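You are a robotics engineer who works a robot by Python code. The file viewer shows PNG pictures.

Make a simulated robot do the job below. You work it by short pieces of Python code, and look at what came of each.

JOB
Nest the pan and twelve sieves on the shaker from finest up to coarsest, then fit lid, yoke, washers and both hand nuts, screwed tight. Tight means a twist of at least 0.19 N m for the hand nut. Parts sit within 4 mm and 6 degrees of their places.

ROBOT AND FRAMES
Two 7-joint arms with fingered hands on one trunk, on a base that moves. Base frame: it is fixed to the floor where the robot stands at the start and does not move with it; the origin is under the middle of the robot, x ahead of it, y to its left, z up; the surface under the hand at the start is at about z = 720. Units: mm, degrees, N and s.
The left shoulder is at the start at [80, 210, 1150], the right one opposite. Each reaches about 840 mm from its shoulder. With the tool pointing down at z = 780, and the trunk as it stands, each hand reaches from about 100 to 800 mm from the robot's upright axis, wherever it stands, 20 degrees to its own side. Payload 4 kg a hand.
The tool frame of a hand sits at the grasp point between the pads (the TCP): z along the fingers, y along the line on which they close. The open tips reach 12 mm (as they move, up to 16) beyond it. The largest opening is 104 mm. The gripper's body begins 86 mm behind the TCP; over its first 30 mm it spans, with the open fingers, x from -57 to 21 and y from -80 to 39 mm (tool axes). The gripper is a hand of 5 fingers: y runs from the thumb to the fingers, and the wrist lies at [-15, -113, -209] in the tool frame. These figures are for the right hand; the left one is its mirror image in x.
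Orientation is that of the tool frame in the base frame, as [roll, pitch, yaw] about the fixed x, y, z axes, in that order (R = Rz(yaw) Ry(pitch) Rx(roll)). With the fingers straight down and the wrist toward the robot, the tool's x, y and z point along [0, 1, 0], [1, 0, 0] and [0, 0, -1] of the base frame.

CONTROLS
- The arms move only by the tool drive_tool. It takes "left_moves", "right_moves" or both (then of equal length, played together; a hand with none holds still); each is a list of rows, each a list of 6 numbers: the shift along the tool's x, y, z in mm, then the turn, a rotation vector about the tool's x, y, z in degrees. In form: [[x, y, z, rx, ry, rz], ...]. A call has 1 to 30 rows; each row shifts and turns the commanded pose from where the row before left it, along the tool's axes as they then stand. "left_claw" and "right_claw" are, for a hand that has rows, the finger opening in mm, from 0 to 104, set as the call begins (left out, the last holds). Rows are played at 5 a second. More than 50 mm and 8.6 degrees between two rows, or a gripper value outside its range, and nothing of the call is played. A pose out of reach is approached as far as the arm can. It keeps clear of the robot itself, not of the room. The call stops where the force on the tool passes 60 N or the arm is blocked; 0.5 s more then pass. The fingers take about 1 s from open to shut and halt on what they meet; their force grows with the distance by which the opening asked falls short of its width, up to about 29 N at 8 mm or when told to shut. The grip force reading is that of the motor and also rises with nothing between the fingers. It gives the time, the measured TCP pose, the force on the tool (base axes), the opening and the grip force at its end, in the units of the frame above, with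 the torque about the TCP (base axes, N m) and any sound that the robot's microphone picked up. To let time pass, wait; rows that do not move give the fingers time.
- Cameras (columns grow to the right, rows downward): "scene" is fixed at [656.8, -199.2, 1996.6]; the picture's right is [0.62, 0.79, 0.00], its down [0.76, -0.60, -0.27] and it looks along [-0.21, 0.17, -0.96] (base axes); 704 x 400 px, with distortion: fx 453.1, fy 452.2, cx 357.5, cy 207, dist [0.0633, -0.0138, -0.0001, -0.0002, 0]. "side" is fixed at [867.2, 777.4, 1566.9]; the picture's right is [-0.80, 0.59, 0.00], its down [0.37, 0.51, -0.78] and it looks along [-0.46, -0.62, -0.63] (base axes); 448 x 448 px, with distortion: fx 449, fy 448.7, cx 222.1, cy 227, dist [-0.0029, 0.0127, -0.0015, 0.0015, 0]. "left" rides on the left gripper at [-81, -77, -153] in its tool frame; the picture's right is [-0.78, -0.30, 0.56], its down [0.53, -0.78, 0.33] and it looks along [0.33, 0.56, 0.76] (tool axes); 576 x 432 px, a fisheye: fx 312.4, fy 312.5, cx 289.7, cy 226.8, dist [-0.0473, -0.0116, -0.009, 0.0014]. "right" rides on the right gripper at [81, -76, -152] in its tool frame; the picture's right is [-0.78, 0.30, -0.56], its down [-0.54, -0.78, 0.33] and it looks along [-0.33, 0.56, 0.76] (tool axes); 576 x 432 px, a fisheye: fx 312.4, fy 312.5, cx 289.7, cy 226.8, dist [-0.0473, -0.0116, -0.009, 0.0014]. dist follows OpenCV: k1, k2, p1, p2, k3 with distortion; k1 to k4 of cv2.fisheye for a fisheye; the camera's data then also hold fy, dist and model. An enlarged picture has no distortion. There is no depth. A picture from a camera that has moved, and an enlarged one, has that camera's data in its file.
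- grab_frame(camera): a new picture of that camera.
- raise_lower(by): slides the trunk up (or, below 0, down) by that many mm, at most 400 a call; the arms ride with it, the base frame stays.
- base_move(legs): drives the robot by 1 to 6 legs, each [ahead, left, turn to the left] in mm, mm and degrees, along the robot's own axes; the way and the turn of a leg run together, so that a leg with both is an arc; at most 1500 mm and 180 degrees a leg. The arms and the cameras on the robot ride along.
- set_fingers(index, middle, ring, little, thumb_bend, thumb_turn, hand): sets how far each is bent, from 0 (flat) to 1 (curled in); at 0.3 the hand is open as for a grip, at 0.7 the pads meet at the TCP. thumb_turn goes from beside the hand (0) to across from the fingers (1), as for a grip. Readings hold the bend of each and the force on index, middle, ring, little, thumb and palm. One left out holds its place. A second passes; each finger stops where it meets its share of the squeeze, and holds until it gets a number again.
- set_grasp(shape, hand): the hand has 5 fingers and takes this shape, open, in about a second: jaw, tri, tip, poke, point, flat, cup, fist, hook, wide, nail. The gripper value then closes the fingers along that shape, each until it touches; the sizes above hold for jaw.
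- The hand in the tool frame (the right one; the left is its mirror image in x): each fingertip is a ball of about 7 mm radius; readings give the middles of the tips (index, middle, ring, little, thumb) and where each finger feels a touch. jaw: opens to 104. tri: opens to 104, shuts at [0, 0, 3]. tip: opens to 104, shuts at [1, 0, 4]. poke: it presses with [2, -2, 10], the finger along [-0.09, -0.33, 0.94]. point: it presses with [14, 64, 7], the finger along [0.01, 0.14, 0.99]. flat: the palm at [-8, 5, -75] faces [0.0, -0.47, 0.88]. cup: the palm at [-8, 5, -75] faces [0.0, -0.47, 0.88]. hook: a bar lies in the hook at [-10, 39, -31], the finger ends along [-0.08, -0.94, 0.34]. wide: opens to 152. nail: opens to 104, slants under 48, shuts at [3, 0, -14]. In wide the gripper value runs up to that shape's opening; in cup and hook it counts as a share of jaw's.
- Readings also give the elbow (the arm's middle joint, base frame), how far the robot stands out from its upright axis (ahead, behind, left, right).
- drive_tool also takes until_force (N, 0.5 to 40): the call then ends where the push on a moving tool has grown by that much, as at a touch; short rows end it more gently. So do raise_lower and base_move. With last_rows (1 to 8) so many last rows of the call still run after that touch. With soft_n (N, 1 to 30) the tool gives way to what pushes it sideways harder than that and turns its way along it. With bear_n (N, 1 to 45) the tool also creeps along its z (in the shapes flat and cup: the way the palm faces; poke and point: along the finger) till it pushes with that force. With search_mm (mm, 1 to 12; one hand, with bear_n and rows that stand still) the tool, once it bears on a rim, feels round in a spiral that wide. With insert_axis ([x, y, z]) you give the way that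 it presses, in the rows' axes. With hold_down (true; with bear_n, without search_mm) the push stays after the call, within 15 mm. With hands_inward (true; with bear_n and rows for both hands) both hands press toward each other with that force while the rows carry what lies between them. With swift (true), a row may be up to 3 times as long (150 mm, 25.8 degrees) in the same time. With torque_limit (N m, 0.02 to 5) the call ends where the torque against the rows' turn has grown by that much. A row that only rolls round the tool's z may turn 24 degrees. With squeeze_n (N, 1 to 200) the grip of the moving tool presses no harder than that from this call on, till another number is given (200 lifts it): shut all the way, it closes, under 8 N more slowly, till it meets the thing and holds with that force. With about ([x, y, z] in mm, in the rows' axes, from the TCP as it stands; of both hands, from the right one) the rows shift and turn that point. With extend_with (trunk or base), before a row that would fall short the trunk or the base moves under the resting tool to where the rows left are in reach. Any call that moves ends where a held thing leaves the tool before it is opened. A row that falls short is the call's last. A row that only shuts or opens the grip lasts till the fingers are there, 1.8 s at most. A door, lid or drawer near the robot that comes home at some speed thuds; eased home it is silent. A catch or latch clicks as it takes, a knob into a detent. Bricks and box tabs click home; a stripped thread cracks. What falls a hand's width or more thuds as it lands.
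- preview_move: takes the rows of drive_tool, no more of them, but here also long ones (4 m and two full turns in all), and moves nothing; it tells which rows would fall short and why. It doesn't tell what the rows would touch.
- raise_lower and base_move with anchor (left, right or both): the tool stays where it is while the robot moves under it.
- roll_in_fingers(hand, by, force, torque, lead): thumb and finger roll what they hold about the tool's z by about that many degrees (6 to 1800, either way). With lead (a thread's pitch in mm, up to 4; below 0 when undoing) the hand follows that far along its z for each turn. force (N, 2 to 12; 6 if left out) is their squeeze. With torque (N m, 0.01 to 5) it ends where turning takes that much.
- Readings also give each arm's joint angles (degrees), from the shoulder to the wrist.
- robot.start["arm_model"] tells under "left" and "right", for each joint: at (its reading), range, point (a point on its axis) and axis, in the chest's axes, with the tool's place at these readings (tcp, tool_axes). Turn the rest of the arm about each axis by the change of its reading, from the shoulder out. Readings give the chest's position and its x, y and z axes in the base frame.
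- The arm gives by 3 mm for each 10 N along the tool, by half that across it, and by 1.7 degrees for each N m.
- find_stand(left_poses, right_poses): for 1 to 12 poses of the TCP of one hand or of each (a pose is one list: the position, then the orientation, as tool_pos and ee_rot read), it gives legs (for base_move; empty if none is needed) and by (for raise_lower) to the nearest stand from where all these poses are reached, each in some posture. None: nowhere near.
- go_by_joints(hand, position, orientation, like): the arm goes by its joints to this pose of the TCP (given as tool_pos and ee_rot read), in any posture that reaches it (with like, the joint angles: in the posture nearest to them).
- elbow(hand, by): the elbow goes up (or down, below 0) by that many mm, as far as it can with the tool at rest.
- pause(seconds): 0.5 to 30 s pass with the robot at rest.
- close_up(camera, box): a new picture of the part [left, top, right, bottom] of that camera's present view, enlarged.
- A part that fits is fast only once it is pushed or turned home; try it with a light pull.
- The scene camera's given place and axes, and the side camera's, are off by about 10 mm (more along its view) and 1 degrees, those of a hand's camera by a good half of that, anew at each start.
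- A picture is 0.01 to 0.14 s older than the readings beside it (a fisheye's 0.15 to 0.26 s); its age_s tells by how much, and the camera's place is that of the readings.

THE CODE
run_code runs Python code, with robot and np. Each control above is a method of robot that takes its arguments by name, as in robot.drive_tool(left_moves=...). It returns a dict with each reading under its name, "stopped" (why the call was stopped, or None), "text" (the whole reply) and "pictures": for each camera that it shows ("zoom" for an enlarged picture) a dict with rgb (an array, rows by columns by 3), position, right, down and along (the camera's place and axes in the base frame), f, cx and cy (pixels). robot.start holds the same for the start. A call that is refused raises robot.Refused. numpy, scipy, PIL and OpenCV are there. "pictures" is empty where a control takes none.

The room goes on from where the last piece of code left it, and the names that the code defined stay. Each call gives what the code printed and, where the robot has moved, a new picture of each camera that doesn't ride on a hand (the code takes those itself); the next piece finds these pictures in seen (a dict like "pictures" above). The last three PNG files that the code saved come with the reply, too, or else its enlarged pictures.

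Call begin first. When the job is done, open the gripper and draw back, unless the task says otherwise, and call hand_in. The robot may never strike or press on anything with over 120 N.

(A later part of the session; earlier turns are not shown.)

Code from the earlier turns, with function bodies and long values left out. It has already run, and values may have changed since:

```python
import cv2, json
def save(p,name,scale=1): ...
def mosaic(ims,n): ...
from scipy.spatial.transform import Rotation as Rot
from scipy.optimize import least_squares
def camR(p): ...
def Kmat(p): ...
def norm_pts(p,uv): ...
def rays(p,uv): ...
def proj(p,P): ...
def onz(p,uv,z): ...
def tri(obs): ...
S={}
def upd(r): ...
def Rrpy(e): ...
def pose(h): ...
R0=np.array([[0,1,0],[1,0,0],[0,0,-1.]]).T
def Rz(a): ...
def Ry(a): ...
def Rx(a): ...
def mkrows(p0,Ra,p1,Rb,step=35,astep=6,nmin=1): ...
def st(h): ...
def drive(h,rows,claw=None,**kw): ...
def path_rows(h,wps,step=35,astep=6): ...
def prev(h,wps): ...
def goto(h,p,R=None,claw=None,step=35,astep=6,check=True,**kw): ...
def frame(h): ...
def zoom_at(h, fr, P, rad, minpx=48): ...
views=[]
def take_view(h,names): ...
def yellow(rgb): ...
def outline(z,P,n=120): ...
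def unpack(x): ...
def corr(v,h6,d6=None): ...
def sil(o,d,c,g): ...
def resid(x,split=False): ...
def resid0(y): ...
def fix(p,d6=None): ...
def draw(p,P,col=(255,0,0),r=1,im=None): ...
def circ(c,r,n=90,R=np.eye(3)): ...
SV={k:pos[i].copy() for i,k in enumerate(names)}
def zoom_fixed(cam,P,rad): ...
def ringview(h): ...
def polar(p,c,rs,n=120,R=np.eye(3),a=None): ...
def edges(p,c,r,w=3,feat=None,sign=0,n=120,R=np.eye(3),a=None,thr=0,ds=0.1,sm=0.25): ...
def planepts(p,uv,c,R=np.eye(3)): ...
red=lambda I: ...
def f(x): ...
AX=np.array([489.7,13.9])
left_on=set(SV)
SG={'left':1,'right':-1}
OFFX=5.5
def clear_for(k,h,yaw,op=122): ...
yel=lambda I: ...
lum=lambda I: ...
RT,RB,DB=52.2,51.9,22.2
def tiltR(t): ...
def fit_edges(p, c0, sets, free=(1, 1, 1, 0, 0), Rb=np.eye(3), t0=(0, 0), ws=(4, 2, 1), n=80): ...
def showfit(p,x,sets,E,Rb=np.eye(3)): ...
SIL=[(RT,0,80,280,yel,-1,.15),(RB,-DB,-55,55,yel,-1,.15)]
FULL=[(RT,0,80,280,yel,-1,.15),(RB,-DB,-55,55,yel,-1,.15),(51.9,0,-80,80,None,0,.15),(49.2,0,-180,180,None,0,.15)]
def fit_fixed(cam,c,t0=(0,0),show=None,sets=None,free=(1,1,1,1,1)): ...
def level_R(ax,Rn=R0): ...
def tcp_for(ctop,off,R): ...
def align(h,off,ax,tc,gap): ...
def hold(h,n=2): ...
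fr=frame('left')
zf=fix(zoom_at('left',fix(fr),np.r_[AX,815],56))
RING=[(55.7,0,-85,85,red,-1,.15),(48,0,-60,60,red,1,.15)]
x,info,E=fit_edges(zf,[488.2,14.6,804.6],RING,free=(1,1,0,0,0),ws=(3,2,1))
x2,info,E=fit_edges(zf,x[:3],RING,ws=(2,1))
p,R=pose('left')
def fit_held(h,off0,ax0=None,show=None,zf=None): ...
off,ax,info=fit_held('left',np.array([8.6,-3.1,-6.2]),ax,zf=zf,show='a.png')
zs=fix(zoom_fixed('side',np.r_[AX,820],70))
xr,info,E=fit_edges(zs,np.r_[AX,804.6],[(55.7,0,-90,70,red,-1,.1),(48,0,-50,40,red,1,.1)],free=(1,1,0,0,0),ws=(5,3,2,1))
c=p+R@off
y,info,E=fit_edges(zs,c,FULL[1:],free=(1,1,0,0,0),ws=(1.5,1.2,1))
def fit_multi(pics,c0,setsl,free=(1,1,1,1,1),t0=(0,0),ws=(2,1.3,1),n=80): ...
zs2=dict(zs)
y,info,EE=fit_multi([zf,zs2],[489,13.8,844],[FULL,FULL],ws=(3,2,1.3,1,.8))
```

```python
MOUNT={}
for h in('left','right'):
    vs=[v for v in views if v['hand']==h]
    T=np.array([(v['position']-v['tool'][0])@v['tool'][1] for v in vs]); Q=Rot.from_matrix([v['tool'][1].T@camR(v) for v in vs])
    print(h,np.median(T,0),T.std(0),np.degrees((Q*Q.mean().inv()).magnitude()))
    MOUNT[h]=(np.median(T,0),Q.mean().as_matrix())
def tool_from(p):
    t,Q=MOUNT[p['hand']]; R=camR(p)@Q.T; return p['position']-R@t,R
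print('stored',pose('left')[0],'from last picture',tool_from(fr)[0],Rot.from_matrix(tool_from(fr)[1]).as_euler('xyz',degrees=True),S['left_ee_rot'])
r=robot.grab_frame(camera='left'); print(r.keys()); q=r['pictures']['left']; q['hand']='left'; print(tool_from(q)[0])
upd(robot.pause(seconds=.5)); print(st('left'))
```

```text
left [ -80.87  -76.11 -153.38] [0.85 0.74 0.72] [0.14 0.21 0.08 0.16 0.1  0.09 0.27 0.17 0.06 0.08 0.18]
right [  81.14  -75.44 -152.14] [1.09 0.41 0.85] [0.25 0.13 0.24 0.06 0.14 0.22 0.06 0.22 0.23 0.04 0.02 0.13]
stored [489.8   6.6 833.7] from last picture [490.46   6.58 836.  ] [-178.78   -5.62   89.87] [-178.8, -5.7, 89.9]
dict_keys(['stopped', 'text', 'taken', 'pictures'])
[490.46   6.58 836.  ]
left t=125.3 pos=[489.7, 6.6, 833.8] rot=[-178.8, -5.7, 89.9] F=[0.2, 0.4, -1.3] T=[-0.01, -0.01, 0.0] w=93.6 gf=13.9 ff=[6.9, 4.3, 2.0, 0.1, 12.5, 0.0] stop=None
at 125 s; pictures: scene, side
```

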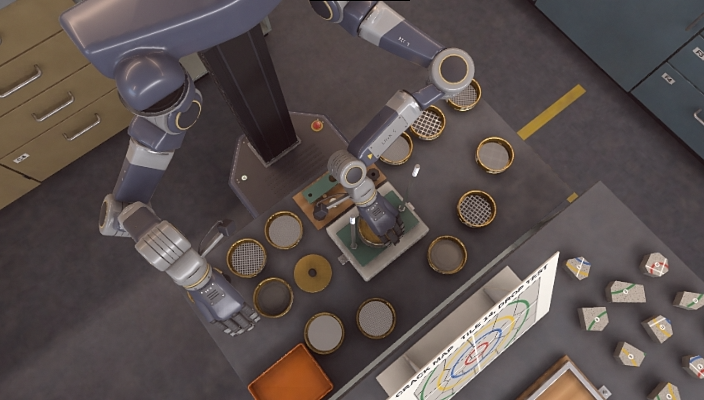

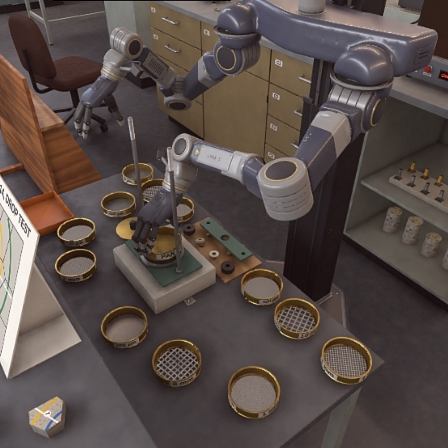

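```python
MOUNT['left']=(np.mean([(v['position']-v['tool'][0])@v['tool'][1] for v in views if v['hand']=='left'],0),MOUNT['left'][1])
MOUNT['right']=(np.mean([(v['position']-v['tool'][0])@v['tool'][1] for v in views if v['hand']=='right'],0),MOUNT['right'][1])
print(MOUNT['left'][0],MOUNT['right'][0])
def meas(h): return np.array(S[h+'_tool_pos'],float), Rrpy(S[h+'_ee_rot'])
EST={h:dict(p=meas(h)[0],R=meas(h)[1],var=.36,cam=False) for h in SG}
def pose(h): return EST[h]['p'].copy(),EST[h]['R'].copy()
def blend(h,p,R):
    e=EST[h]; k=e['var']/(e['var']+.36)
    if np.linalg.norm(p-e['p'])>4: k=1; e['var']=1e6
    e['p']=e['p']+k*(p-e['p']); e['R']=Rot.from_rotvec(k*Rot.from_matrix(R@e['R'].T).as_rotvec()).as_matrix()@e['R']; e['var']=e['var']*.36/(e['var']+.36)
INNOV=[]
def drive(h,rows,claw=None,**kw):
    a={h+'_moves':[[float(v) for v in r] for r in rows]}
    if claw is not None: a[h+'_claw']=float(claw)
    r=upd(robot.drive_tool(**a,**kw)); e=EST[h]
    if r['stopped'] or any(k in kw for k in('bear_n','soft_n','about','extend_with','torque_limit')): e['var']=1e6
    else:
        for row in rows:
            e['p']=e['p']+e['R']@np.array(row[:3],float); e['R']=e['R']@Rot.from_rotvec(row[3:],degrees=True).as_matrix()
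        L=np.abs(np.array(rows)).sum(); e['var']+=min(.3,.02+L*.002); INNOV.append(meas(h)[0]-e['p'])
    blend(h,*meas(h)); e['cam']=False
    return r
def resync(h): EST[h].update(p=meas(h)[0],R=meas(h)[1],var=.36,cam=False)
def repose(q):
    h=q['hand']; p,R=pose(h); t,Q=MOUNT[h]; q['position']=p+R@t; q['right'],q['down'],q['along']=(R@Q).T; q['tool']=(p,R); return fix(q)
def frame(h):
    q=robot.grab_frame(camera=h)['pictures'][h]; q['hand']=h
    if not EST[h]['cam']: blend(h,*tool_from(q)); EST[h]['cam']=True
    return repose(q)
def zoom(h,P,rad,fr=None):
    fr=fr or frame(h); return repose(zoom_at(h,fr,P,rad))
def fit_held(h,off0,ax0=None,show=None,zf=None,freez=1):
    p,R=pose(h)
    if zf is None: fr=frame(h); p,R=pose(h); zf=zoom(h,p+R@off0,54,fr)
    c=p+R@off0; Rb=R@np.diag([1,-1,-1.])
    if ax0 is not None:
        v=np.cross(Rb[:,2],R@ax0); Rb=Rot.from_rotvec(v).as_matrix()@Rb
    best=None
    for t0 in((0,0),(2,0),(-2,0),(0,2),(0,-2)):
        y,_,_=fit_edges(zf,c,SIL,free=(1,1,0,0,0),Rb=Rb,t0=t0,ws=(4,2))
        y,info,E=fit_edges(zf,y[:3],FULL,free=(1,1,freez,1,1),Rb=Rb,t0=t0,ws=(1.3,1.2,1,.8))
        n=sum(i[0] for i in info)
        if best is None or n>best[0]: best=(n,y,info,E)
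    n,y,info,E=best
    off=(y[:3]-p)@R; ax=(tiltR(y[3:])@Rb)[:,2]@R
    if show: save(showfit(zf,y,FULL,E,Rb),show,1.5)
    return off,ax,info
fr=frame('left'); zf=zoom('left',np.r_[AX,815],56,fr); p,R=pose('left')
off,ax,info=fit_held('left',np.array([8.6,-2,-7]),ax,zf=zf,show='a.png'); print(off,np.degrees(ax[:2]),info)
x,info,E=fit_edges(zf,[489,13.6,804],RING,ws=(3,2,1)); print(x,info)
print('held',p+R@off,np.degrees((R@ax)[:2]))
```

```text
[ -80.66  -76.36 -153.34] [  81.06  -75.4  -151.95]
[ 8.34 -1.94 -7.55] [ 5.59 -1.05] [(6, 23, -0.42), (31, 46, 0.1), (29, 46, 0.14), (72, 88, -0.05)]
[488.75  13.94 803.62   0.     0.  ] [(64, 64, -0.01), (46, 50, 0.1)]
held [488.4   14.08 843.29] [ 0.15 -0.06]
at 125 s; pictures: a.png
```

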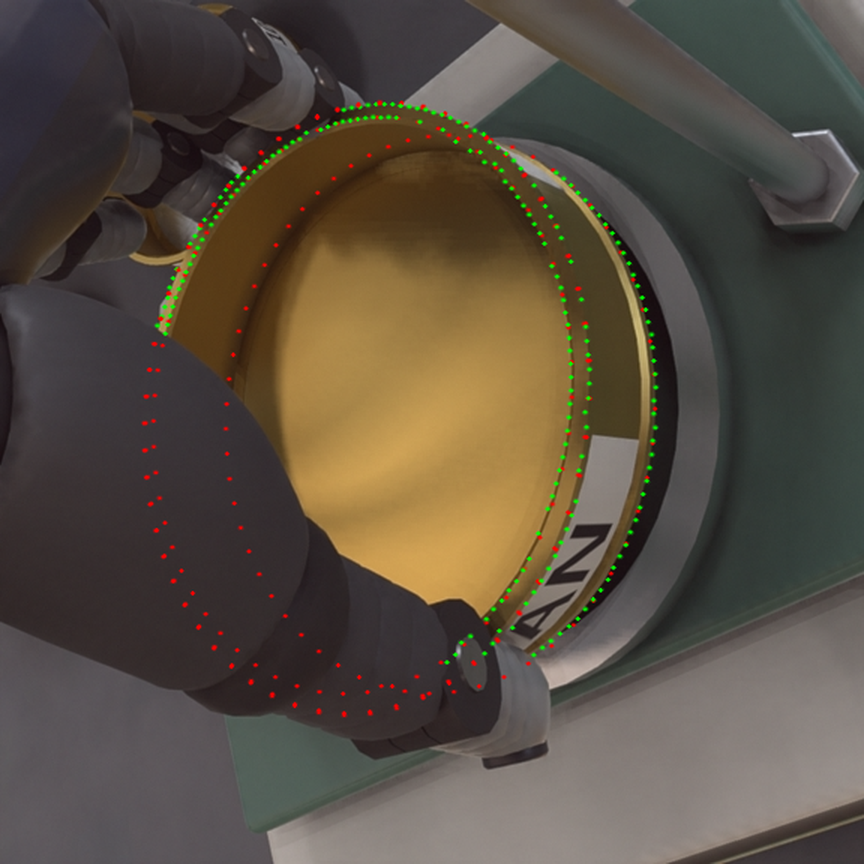

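```python
def shift(h,d,step=35,**kw):
    p,R=pose(h); return goto(h,p+np.array(d,float),R,step=step,check=False,**kw)
shift('left',[.35,-.15,-6])
p0=pose('left')[0]
r=shift('left',[0,0,-16],step=1.5,until_force=4); print(st('left'),pose('left')[0]-p0)
hold('left',3); print(st('left'),S['left_mean force'])
fr=frame('left'); zf=zoom('left',np.r_[AX,812],56,fr); p,R=pose('left')
off,ax,info=fit_held('left',off,ax,zf=zf,show='a.png'); print(off,np.degrees(ax[:2]),info)
x,info,E=fit_edges(zf,[488.7,13.9,803.6],RING[:1],free=(1,1,0,0,0),ws=(3,2,1)); print(x,info)
print('held',p+R@off,np.degrees((R@ax)[:2]))
save(zoom_fixed('side',np.r_[AX,815],70),'b.png',2)
```

```text
STOPPED stopped in row 10 (left hand): the force on the tool changed by as much as was asked; the commanded pose now lies on the row's line, as far along as the tool got
left t=128.5 pos=[492.4, 6.5, 819.1] rot=[-178.9, -5.7, 89.9] F=[-0.9, -0.7, 0.5] T=[-0.02, -0.07, 0.01] w=93.5 gf=13.8 ff=[6.4, 4.0, 2.4, 0.1, 12.9, 0.1] stop=stopped in row 10 (left hand): the force on the tool changed by as much as was asked; the commanded pose now lies on the row's line, as far along as the tool got [ 1.7   0.26 -9.92]
left t=129.1 pos=[492.4, 6.5, 819.1] rot=[-178.9, -5.7, 89.9] F=[-0.8, 0.1, -0.7] T=[0.01, -0.04, 0.03] w=93.5 gf=14.3 ff=[6.4, 4.1, 2.4, 0.1, 13.0, 0.1] stop=None [-0.36, -0.72, -0.41]
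[ 9.11 -1.18 -6.29] [ 6.09 -1.11] [(9, 26, -0.38), (46, 47, 0.01), (33, 47, 0.14), (69, 89, -0.09)]
[489.86  13.95 803.6    0.     0.  ] [(60, 60, 0.0)]
held [490.85  14.59 826.02] [0.   0.43]
at 129 s; pictures: scene, side, a.png, b.png
```

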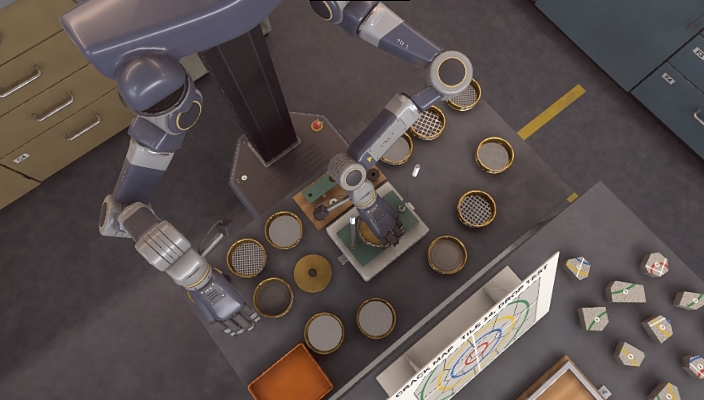

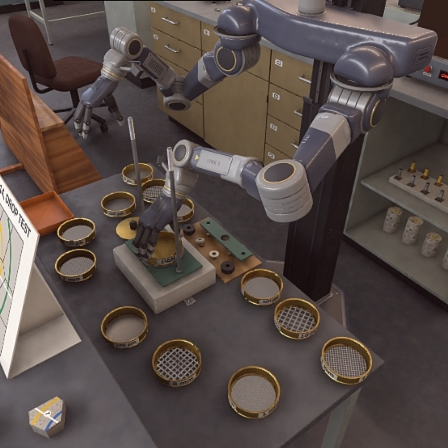

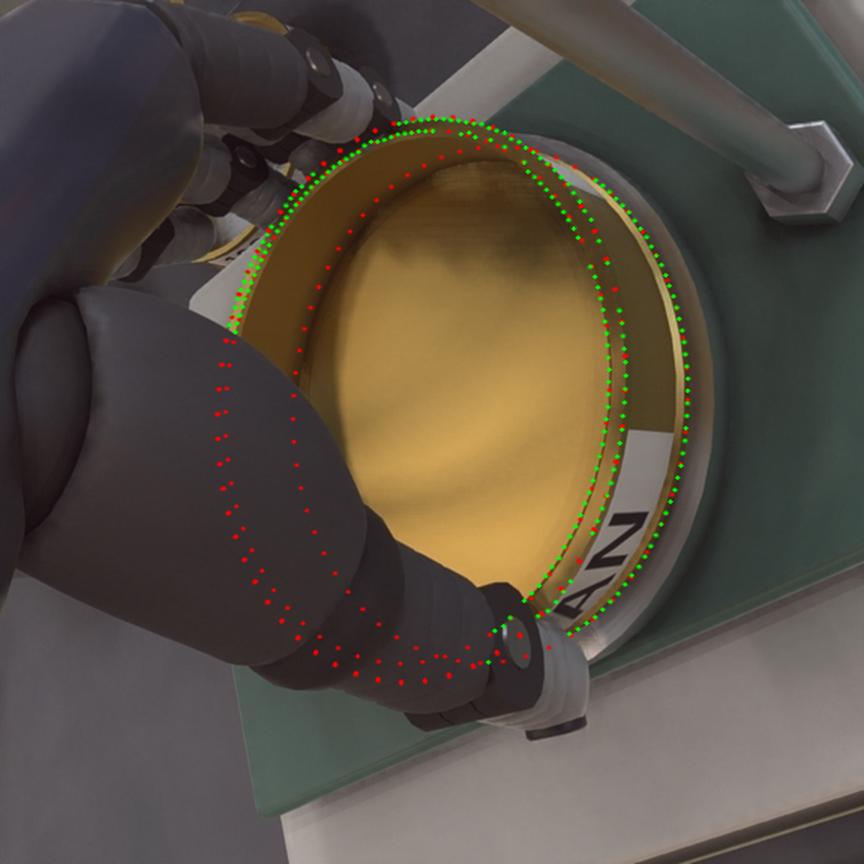

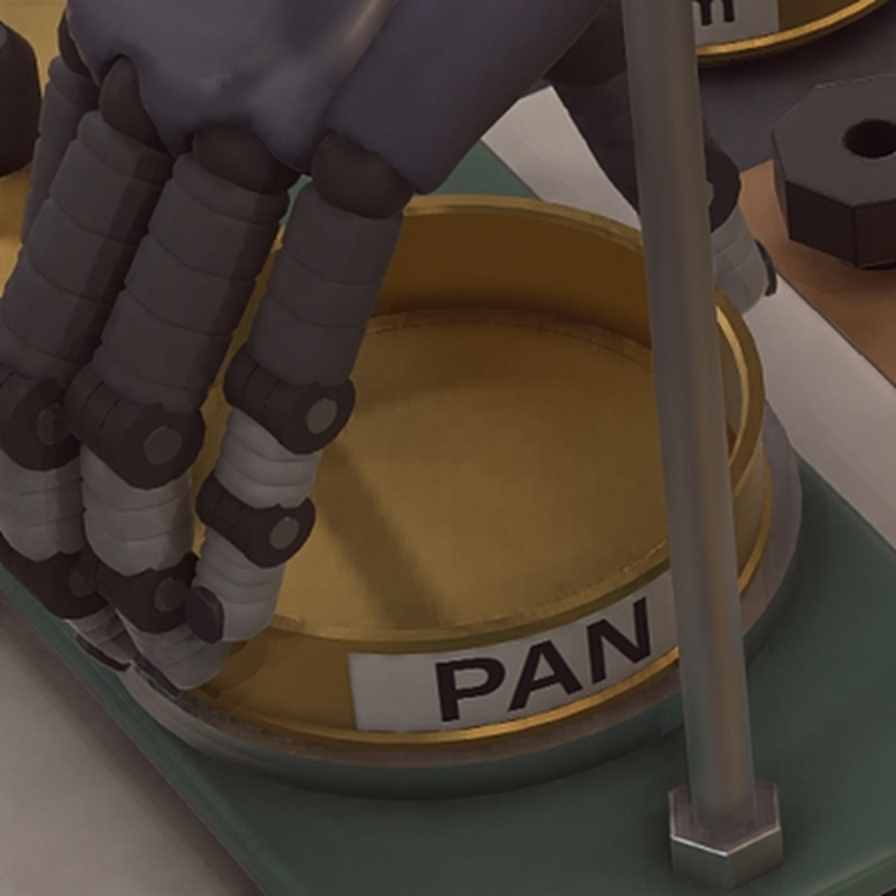

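```python
drive('left',[[0]*6]*2,120); print(st('left'))
p,R=pose('left'); goto('left',p+[0,0,30],R,check=False); goto('left',np.r_[AX-[0,5.5],905],R0); hold('left')
fr=frame('left'); zf=zoom('left',np.r_[AX,815],58,fr)
y,info,E=fit_edges(zf,np.r_[AX,826],SIL,ws=(4,2,1)); print(y,info)
y,info,E=fit_edges(zf,y[:3],FULL,free=(1,1,1,1,1),ws=(1.3,1,.8)); print(y,info)
x,info,E2=fit_edges(zf,[489.5,13.9,804],RING[:1],ws=(2,1)); print(x,info)
save(showfit(zf,y,FULL,E),'a.png',1.5)
zs=fix(zoom_fixed('side',np.r_[AX,815],70)); save(zs,'b.png',2)
print(np.array(INNOV))
```

```text
left t=130.8 pos=[492.4, 6.5, 819.2] rot=[-178.8, -5.7, 89.9] F=[0.0, 0.4, -0.5] T=[-0.01, 0.02, 0.0] w=115.6 gf=0.0 ff=[0.1, 0.1, 0.0, 0.1, 0.0, 0.0] stop=None
[489.86  14.6  825.58   0.     0.  ] [(87, 88, -0.04), (35, 48, 0.07)]
[489.73  14.34 826.19  -0.07  -0.33] [(57, 88, -0.11), (48, 48, -0.02), (52, 68, -0.04), (136, 140, 0.03)]
[489.88  13.59 804.08   0.     0.  ] [(71, 75, 0.0)]
[[ 0.48 -0.38  0.29]
 [ 0.    0.    0.  ]
 [ 0.51  0.36  0.37]
 [-0.04 -0.64 -0.94]
 [ 0.1   1.1  -1.2 ]
 [-0.14  0.61 -0.77]]
at 133 s; pictures: scene, side, a.png, b.png
```

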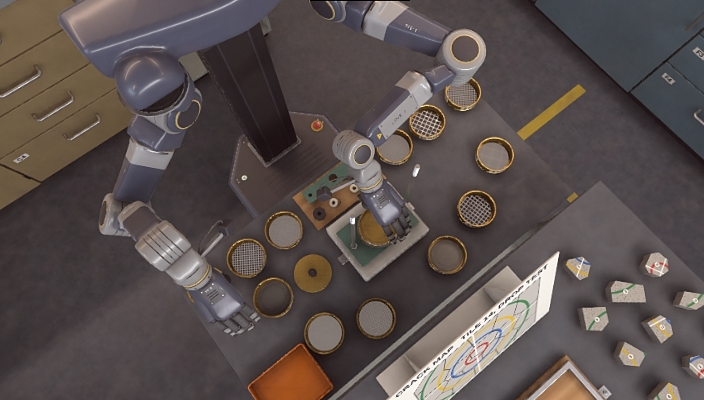

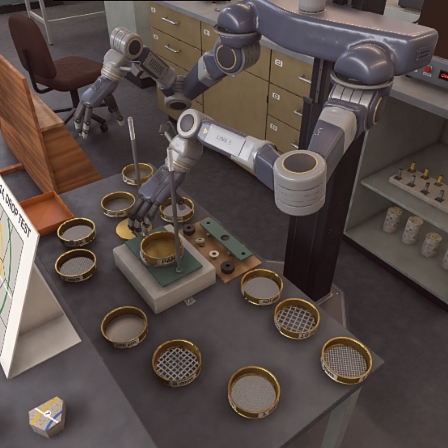

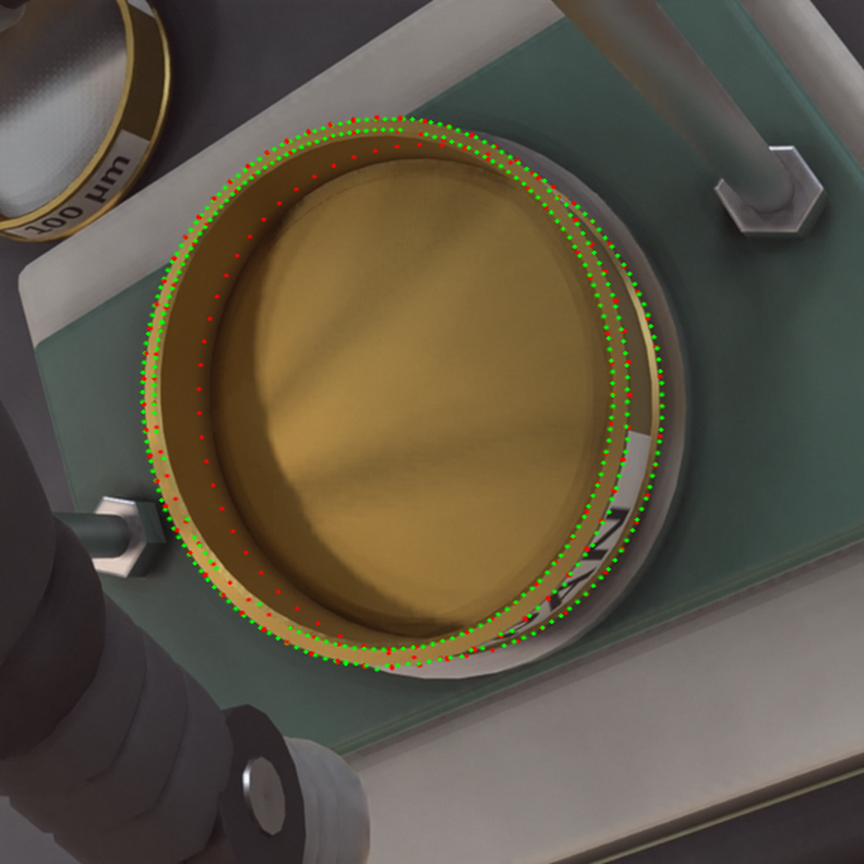

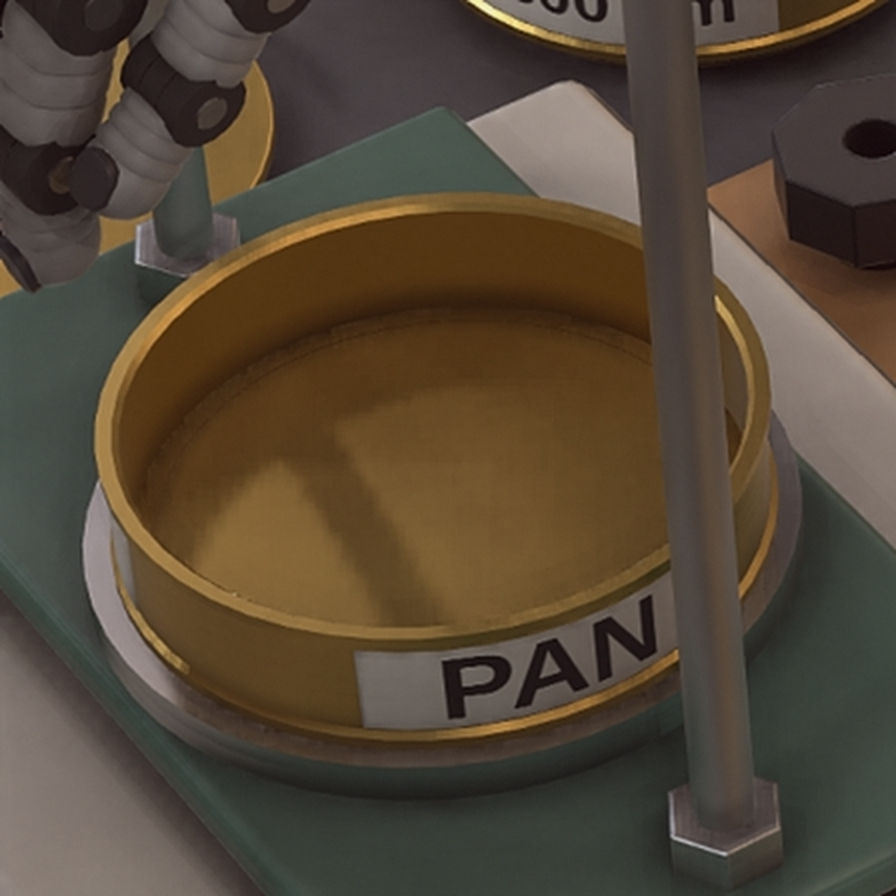

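```python
STACK=[dict(k='PAN',h='left',c=y[:3].copy())]
def out_of_rods(h):
    s=SG[h]; p,R=pose(h)
    goto(h,[AX[0],AX[1]-s*5.5,1195],R0,step=45)
    goto(h,[470,s*320,1195],R0,step=45)
def hand_of(k): return 'right' if k[0]=='R' else 'left'
ZT={'left':749.7,'right':747.0}
def approach(k,yaw,zh=800):
    h=hand_of(k); s=SG[h]; Rg=Rz(-s*yaw)@R0
    tcp=np.r_[SV[k],zh]-Rg@[s*OFFX,0,0]; p,R=pose(h)
    goto(h,[tcp[0],tcp[1],min(p[2],1000)],Rg,step=45)
    goto(h,tcp,Rg,claw=122); hold(h)
    z=zoom(h,np.r_[SV[k],ZT[h]-8],56)
    x,info,E=fit_edges(z,np.r_[SV[k],ZT[h]],SIL,free=(1,1,0,0,0),ws=(6,4,2))
    x,info,E=fit_edges(z,x[:3],SIL,ws=(2,1))
    x,info,E=fit_edges(z,x[:3],FULL,ws=(1.2,1))
    print(k,'on table',x[:3],info,'elbow',S[h+'_elbow']); im=showfit(z,x,FULL,E)
    return x[:3],Rg,im
def grasp(k,c,Rg,depth=6):
    h=hand_of(k); s=SG[h]
    tcp=c+[0,0,-depth]-Rg@[s*OFFX,0,0]
    goto(h,tcp+[0,0,22],Rg)
    r=goto(h,tcp,Rg,until_force=4)
    if r['stopped']: raise RuntimeError('touch on the way down '+st(h))
    drive(h,[[0]*6]*3,80,squeeze_n=14); print(st(h),S.get(h+'_touch'))
    assert 88<S[h+'_gripper_width']<104
    drive(h,[[0,0,-8,0,0,0]]*2+[[0,0,-22,0,0,0]]*2+[[0]*6]*2); left_on.discard(k)
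    off,ax,info=fit_held(h,np.array([s*OFFX,-1.5,-depth]),show='held.png'); print('held',off,np.degrees(ax[:2]),info,S[h+'_finger forces'])
    return off,ax
out_of_rods('left'); goto('left',[470,330,1050],R0)
upd(robot.set_grasp(shape='wide',hand='right'))
c,Rg,im=approach('R3',10); save(im,'a.png',1.5)
```

```text
R3 on table [ 326.64 -434.72  750.4 ] [(51, 53, -0.0), (48, 48, 0.1), (44, 65, 0.01), (48, 111, -0.41)] elbow [69.4, -253.9, 852.6]
at 144 s; pictures: scene, side, a.png
```

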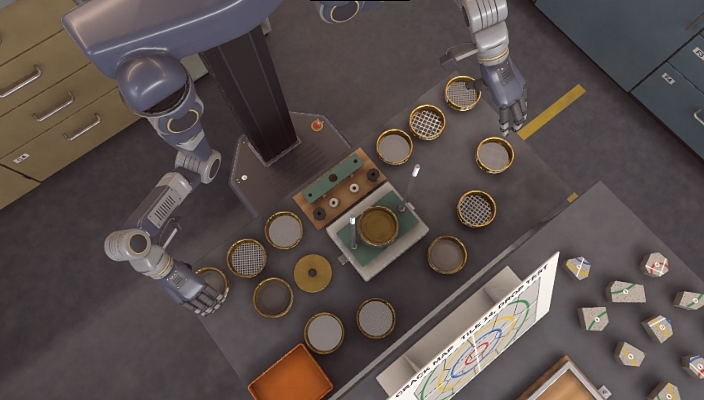

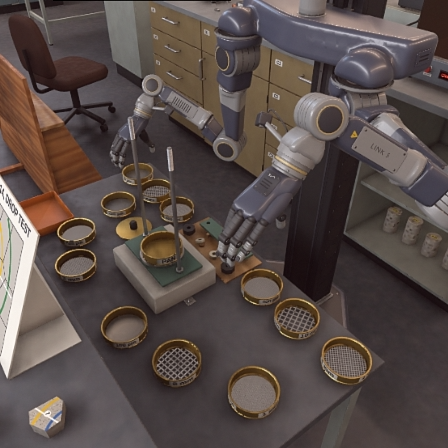

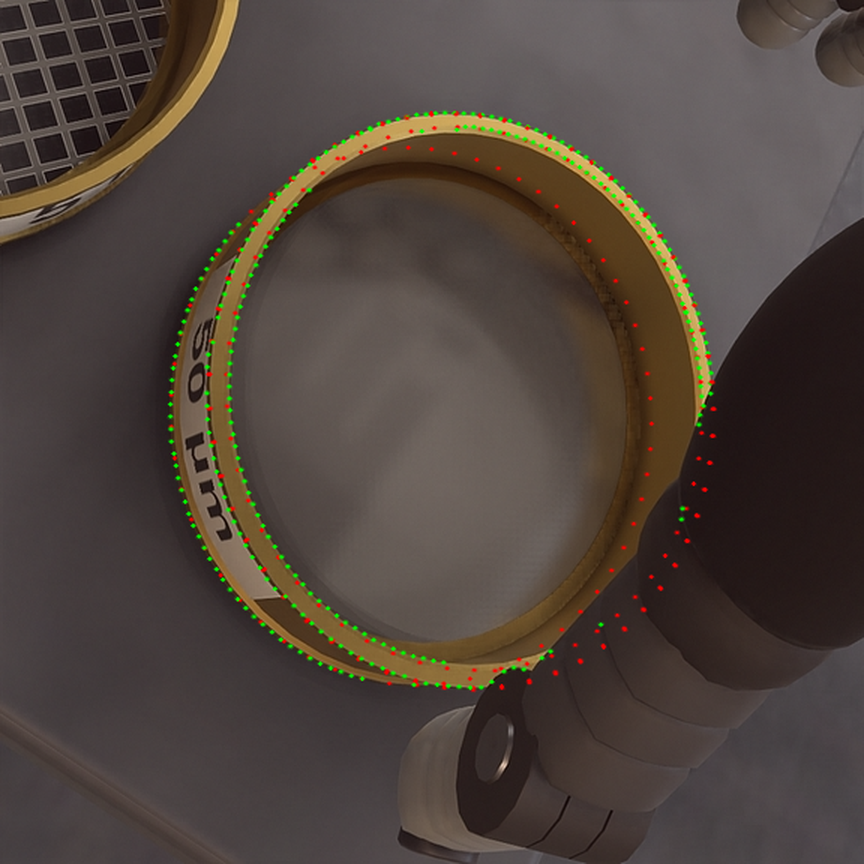

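```python
z=zoom('right',np.r_[SV['R3'],742],56)
FULLP=FULL
FULL=[(52.1,0,80,280,yel,-1,.15),(52.0,-DB,-55,55,yel,-1,.15),(51.9,0,-80,80,None,0,.15),(49.2,0,100,260,None,0,.15),(48.0,-1.2,-65,65,yel,1,.15)]
x,info,E=fit_edges(z,c,FULL,ws=(1.2,1)); print(x,info)
x,info,E=fit_edges(z,c,FULL,free=(1,1,1,1,1),ws=(1.2,1)); print(x,info)
off,ax=grasp('R3',c,Rg)
```

```text
[ 326.61 -434.71  750.53    0.      0.  ] [(52, 53, 0.0), (47, 48, -0.08), (43, 64, 0.01), (45, 50, 0.0), (37, 47, 0.2)]
[ 326.66 -434.82  749.98    0.11   -0.65] [(52, 53, 0.0), (48, 48, 0.01), (46, 67, 0.01), (45, 52, -0.0), (44, 48, -0.02)]
right t=147.3 pos=[325.7, -429.1, 745.9] rot=[-179.4, 0.3, 100.3] F=[0.7, 0.1, 2.2] T=[0.02, 0.12, 0.02] w=97.8 gf=13.8 ff=[8.5, 5.7, 1.9, 0.0, 16.0, 0.0] stop=None [[4.9, 52.1, -3.7], [-10.7, 51.5, 3.7], [-26.3, 47.0, -0.3], None, [0.6, -51.1, -2.9]]
held [-5.26  1.4  -4.13] [ 1.01 -1.05] [(34, 40, -0.0), (41, 41, -0.0), (37, 68, 0.05), (30, 34, 0.1), (31, 36, 0.04)] [8.3, 5.6, 2.2, 0.0, 15.3, 0.0]
at 149 s; pictures: scene, side, held.png
```

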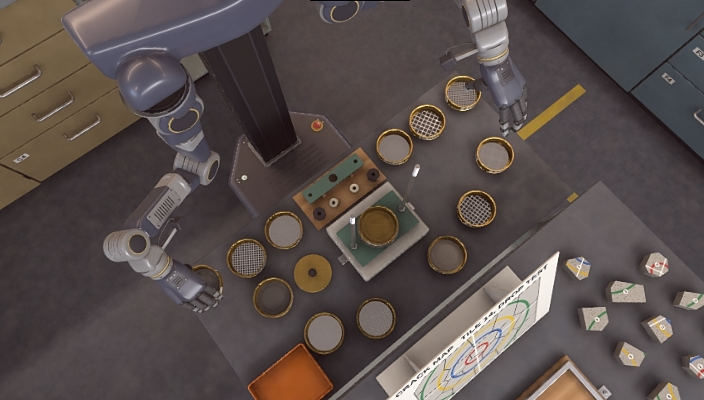

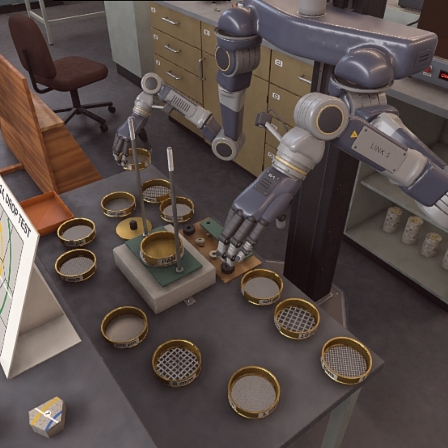

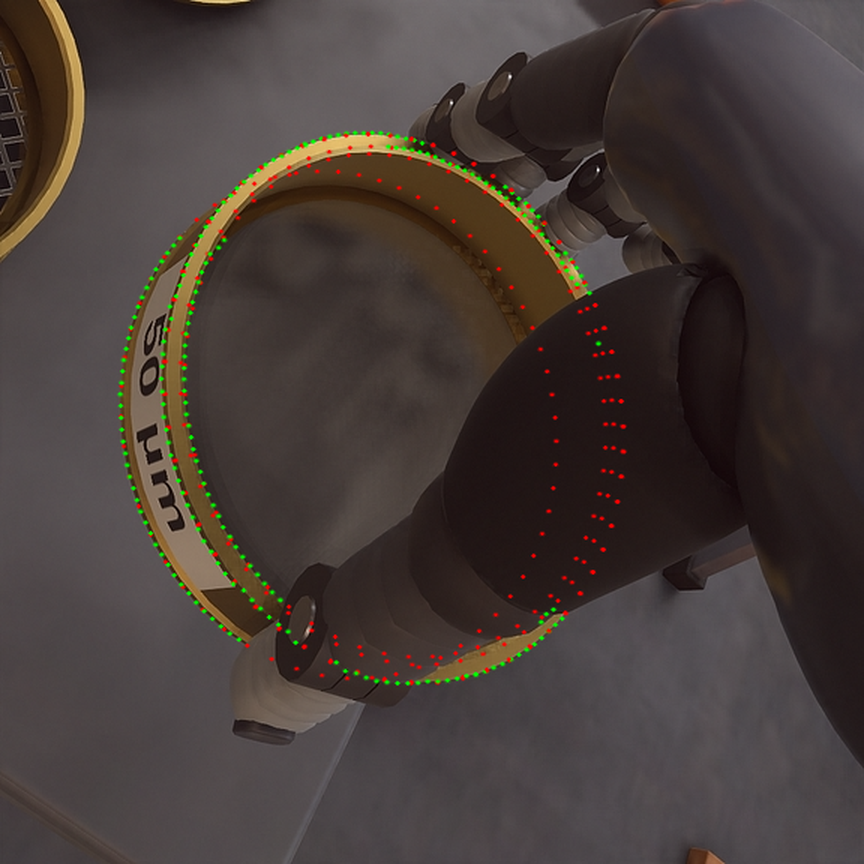

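```python
PITCH=22.1
TGT=[(51.9,0,-85,85,None,0,.15),(48.0,-1.2,-70,70,yel,1,.15)]
TGTP=[(51.9,0,-85,85,None,0,.15),(49.2,0,-80,80,None,0,.15),(52.0,-DB,-55,55,yel,-1,.15)]
def carry(h,off,ax,tc,gap=45):
    s=SG[h]; p,R=pose(h); Rl=level_R(ax)
    goto(h,[p[0],p[1],900],R); 
    goto(h,[460,s*300,1195],Rl,step=40)
    goto(h,tcp_for([tc[0],tc[1],1200],off,Rl),Rl,step=40); print('over',S[h+'_elbow'])
    zt=tc[2]+PITCH+6+gap
    if zt<1150:
        r=goto(h,tcp_for([tc[0],tc[1],max(zt,1080)],off,Rl),Rl,step=25); assert not r['stopped']
        assert np.linalg.norm(S[h+'_contact_force'])<5,st(h)
    if zt<1080: r=goto(h,tcp_for([tc[0],tc[1],zt],off,Rl),Rl,step=30); assert not r['stopped']
    if zt>=1150: goto(h,tcp_for([tc[0],tc[1],zt],off,Rl),Rl,step=25)
    hold(h); print(st(h),S[h+'_elbow'])
def look_both(h,off,ax,tc,sets,freez=1,w0=(3,2)):
    fr=frame(h); p,R=pose(h); z=zoom(h,(p+R@off+tc)/2+[0,0,-8],60,fr)
    off,ax,info=fit_held(h,off,ax,zf=z,show='held.png')
    best=None
    # coarse search over the target's place, then refine
    for dx,dy in[(0,0),(1.5,1.5),(-1.5,1.5),(1.5,-1.5),(-1.5,-1.5),(3,0),(-3,0),(0,3),(0,-3)]:
        x,i2,E=fit_edges(z,tc+[dx,dy,0],sets,free=(1,1,0,0,0),ws=(1.3,1.2,1))
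        n=sum(i[0] for i in i2)
        if best is None or n>best[0]: best=(n,x,i2,E)
    _,x,i2,E=best
    xf,i3,E3=fit_edges(z,x[:3],sets,ws=(1,.8))
    save(showfit(z,x,sets,E),'tgt.png',1.5)
    print('held',off,np.degrees(ax[:2]),info,'->',p+R@off,np.degrees((R@ax)[:2])); print('target',x[:3],i2,'| free z',xf[:3],i3)
    return off,ax,x[:3],xf[:3]
tc=STACK[-1]['c'].copy()
carry('right',off,ax,tc)
off,ax,t1,t2=look_both('right',off,ax,tc,TGTP)
```

```text
over [353.1, -259.7, 1259.8]
right t=158.9 pos=[487.7, 18.3, 895.9] rot=[-179.0, -1.0, 89.8] F=[0.3, 0.1, -0.9] T=[-0.01, -0.01, 0.01] w=95.8 gf=14.2 ff=[7.5, 4.9, 1.5, 0.0, 14.0, 0.1] stop=None [362.5, -300.5, 1101.5]
held [-6.06  0.46 -3.65] [ 2.81 -0.32] [(21, 27, -0.1), (2, 4, -0.15), (26, 60, 0.31), (29, 34, 0.09), (35, 36, -0.07)] -> [487.51  12.74 898.59] [0.69 1.87]
target [492.12  15.41 826.19] [(59, 65, 0.05), (20, 68, -0.5), (48, 48, -0.01)] | free z [492.09  15.53 826.61] [(51, 64, 0.01), (24, 59, -0.41), (48, 48, -0.02)]
at 159 s; pictures: scene, side, held.png, tgt.png
```

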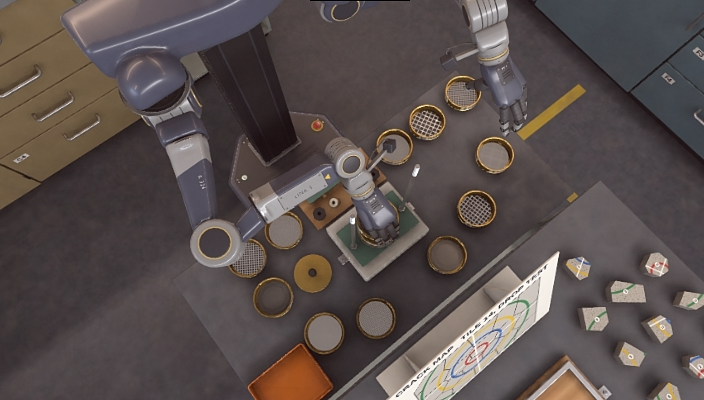

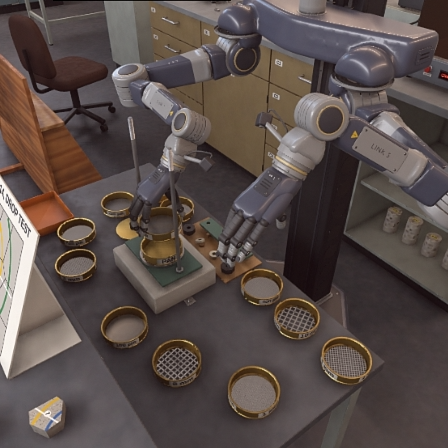

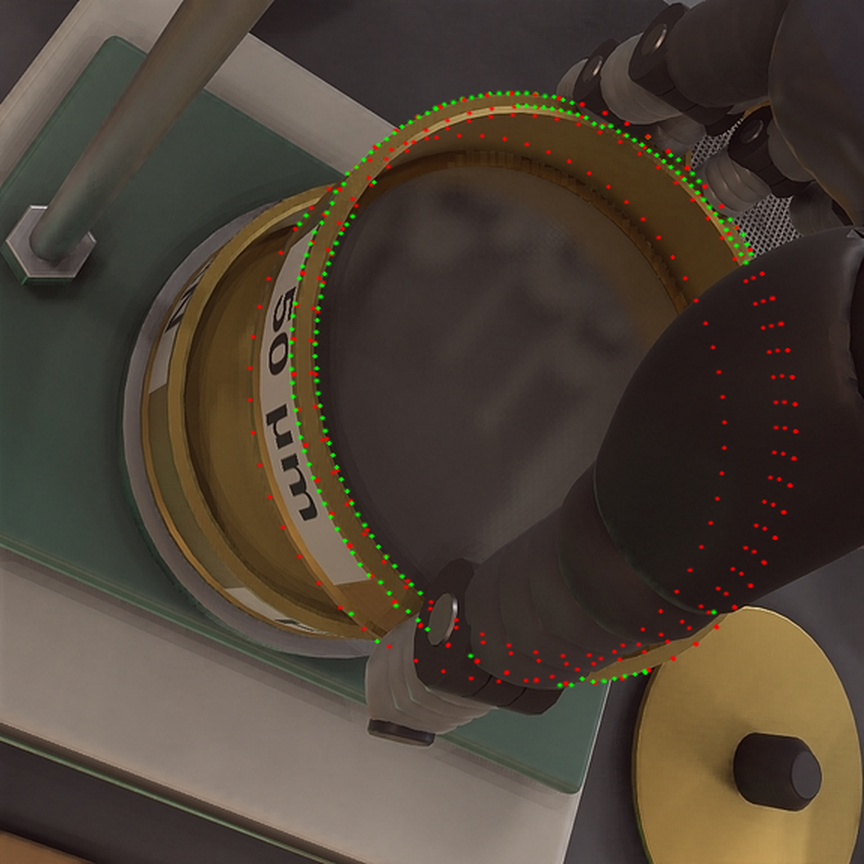

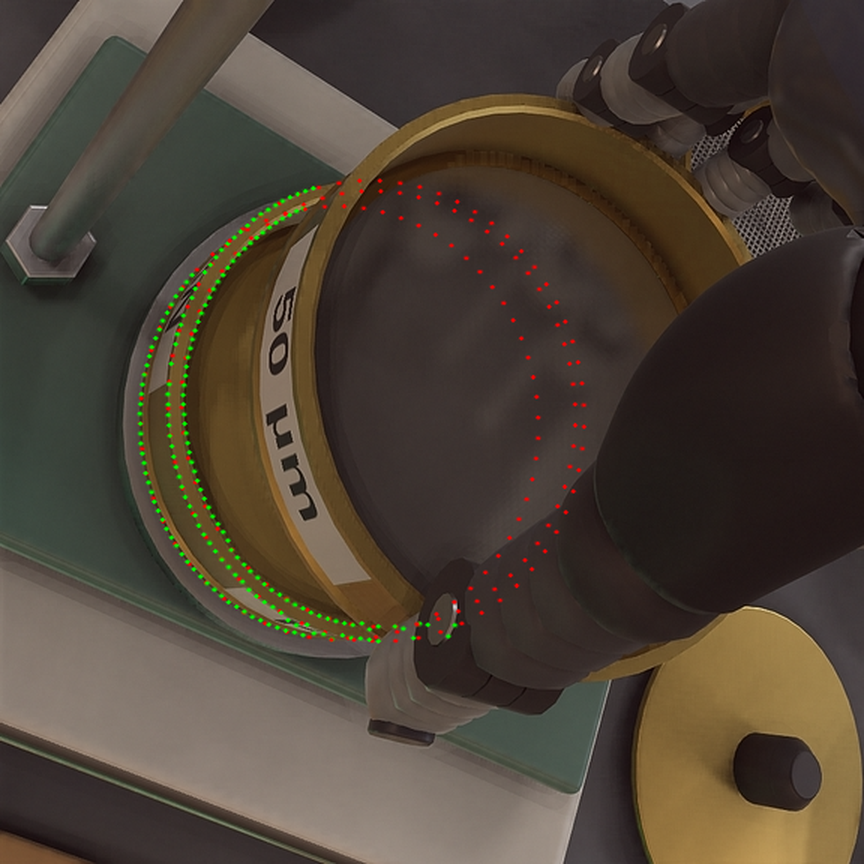

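```python
tc=np.array([492.1,15.45,826.4]); DR=tc-STACK[-1]['c']
align('right',off,ax,tc,PITCH+6+12); hold('right')
off,ax,t1,t2=look_both('right',off,ax,tc,TGTP)
p,R=pose('right'); c=p+R@off
y,info=fit_fixed('side',c+[2,2,0],show='b.png'); print('side',y,info)
```

```text
held [-6.25  0.82 -3.27] [ 3.22 -0.3 ] [(30, 36, -0.01), (27, 29, -0.13), (31, 60, 0.24), (28, 33, 0.03), (34, 36, 0.0)] -> [491.83  15.74 866.97] [-0.02  0.39]
target [492.04  15.21 826.4 ] [(37, 55, 0.1), (18, 51, -0.48), (47, 47, -0.02)] | free z [492.19  15.11 825.73] [(39, 55, 0.1), (17, 50, -0.45), (47, 47, 0.0)]
side [492.06  15.8  866.94   0.1    0.59] [(26, 41, -0.04), (0, 9, -0.62), (40, 57, 0.0), (40, 51, -0.0), (26, 39, 0.1)]
at 160 s; pictures: scene, side, held.png, tgt.png, b.png
```

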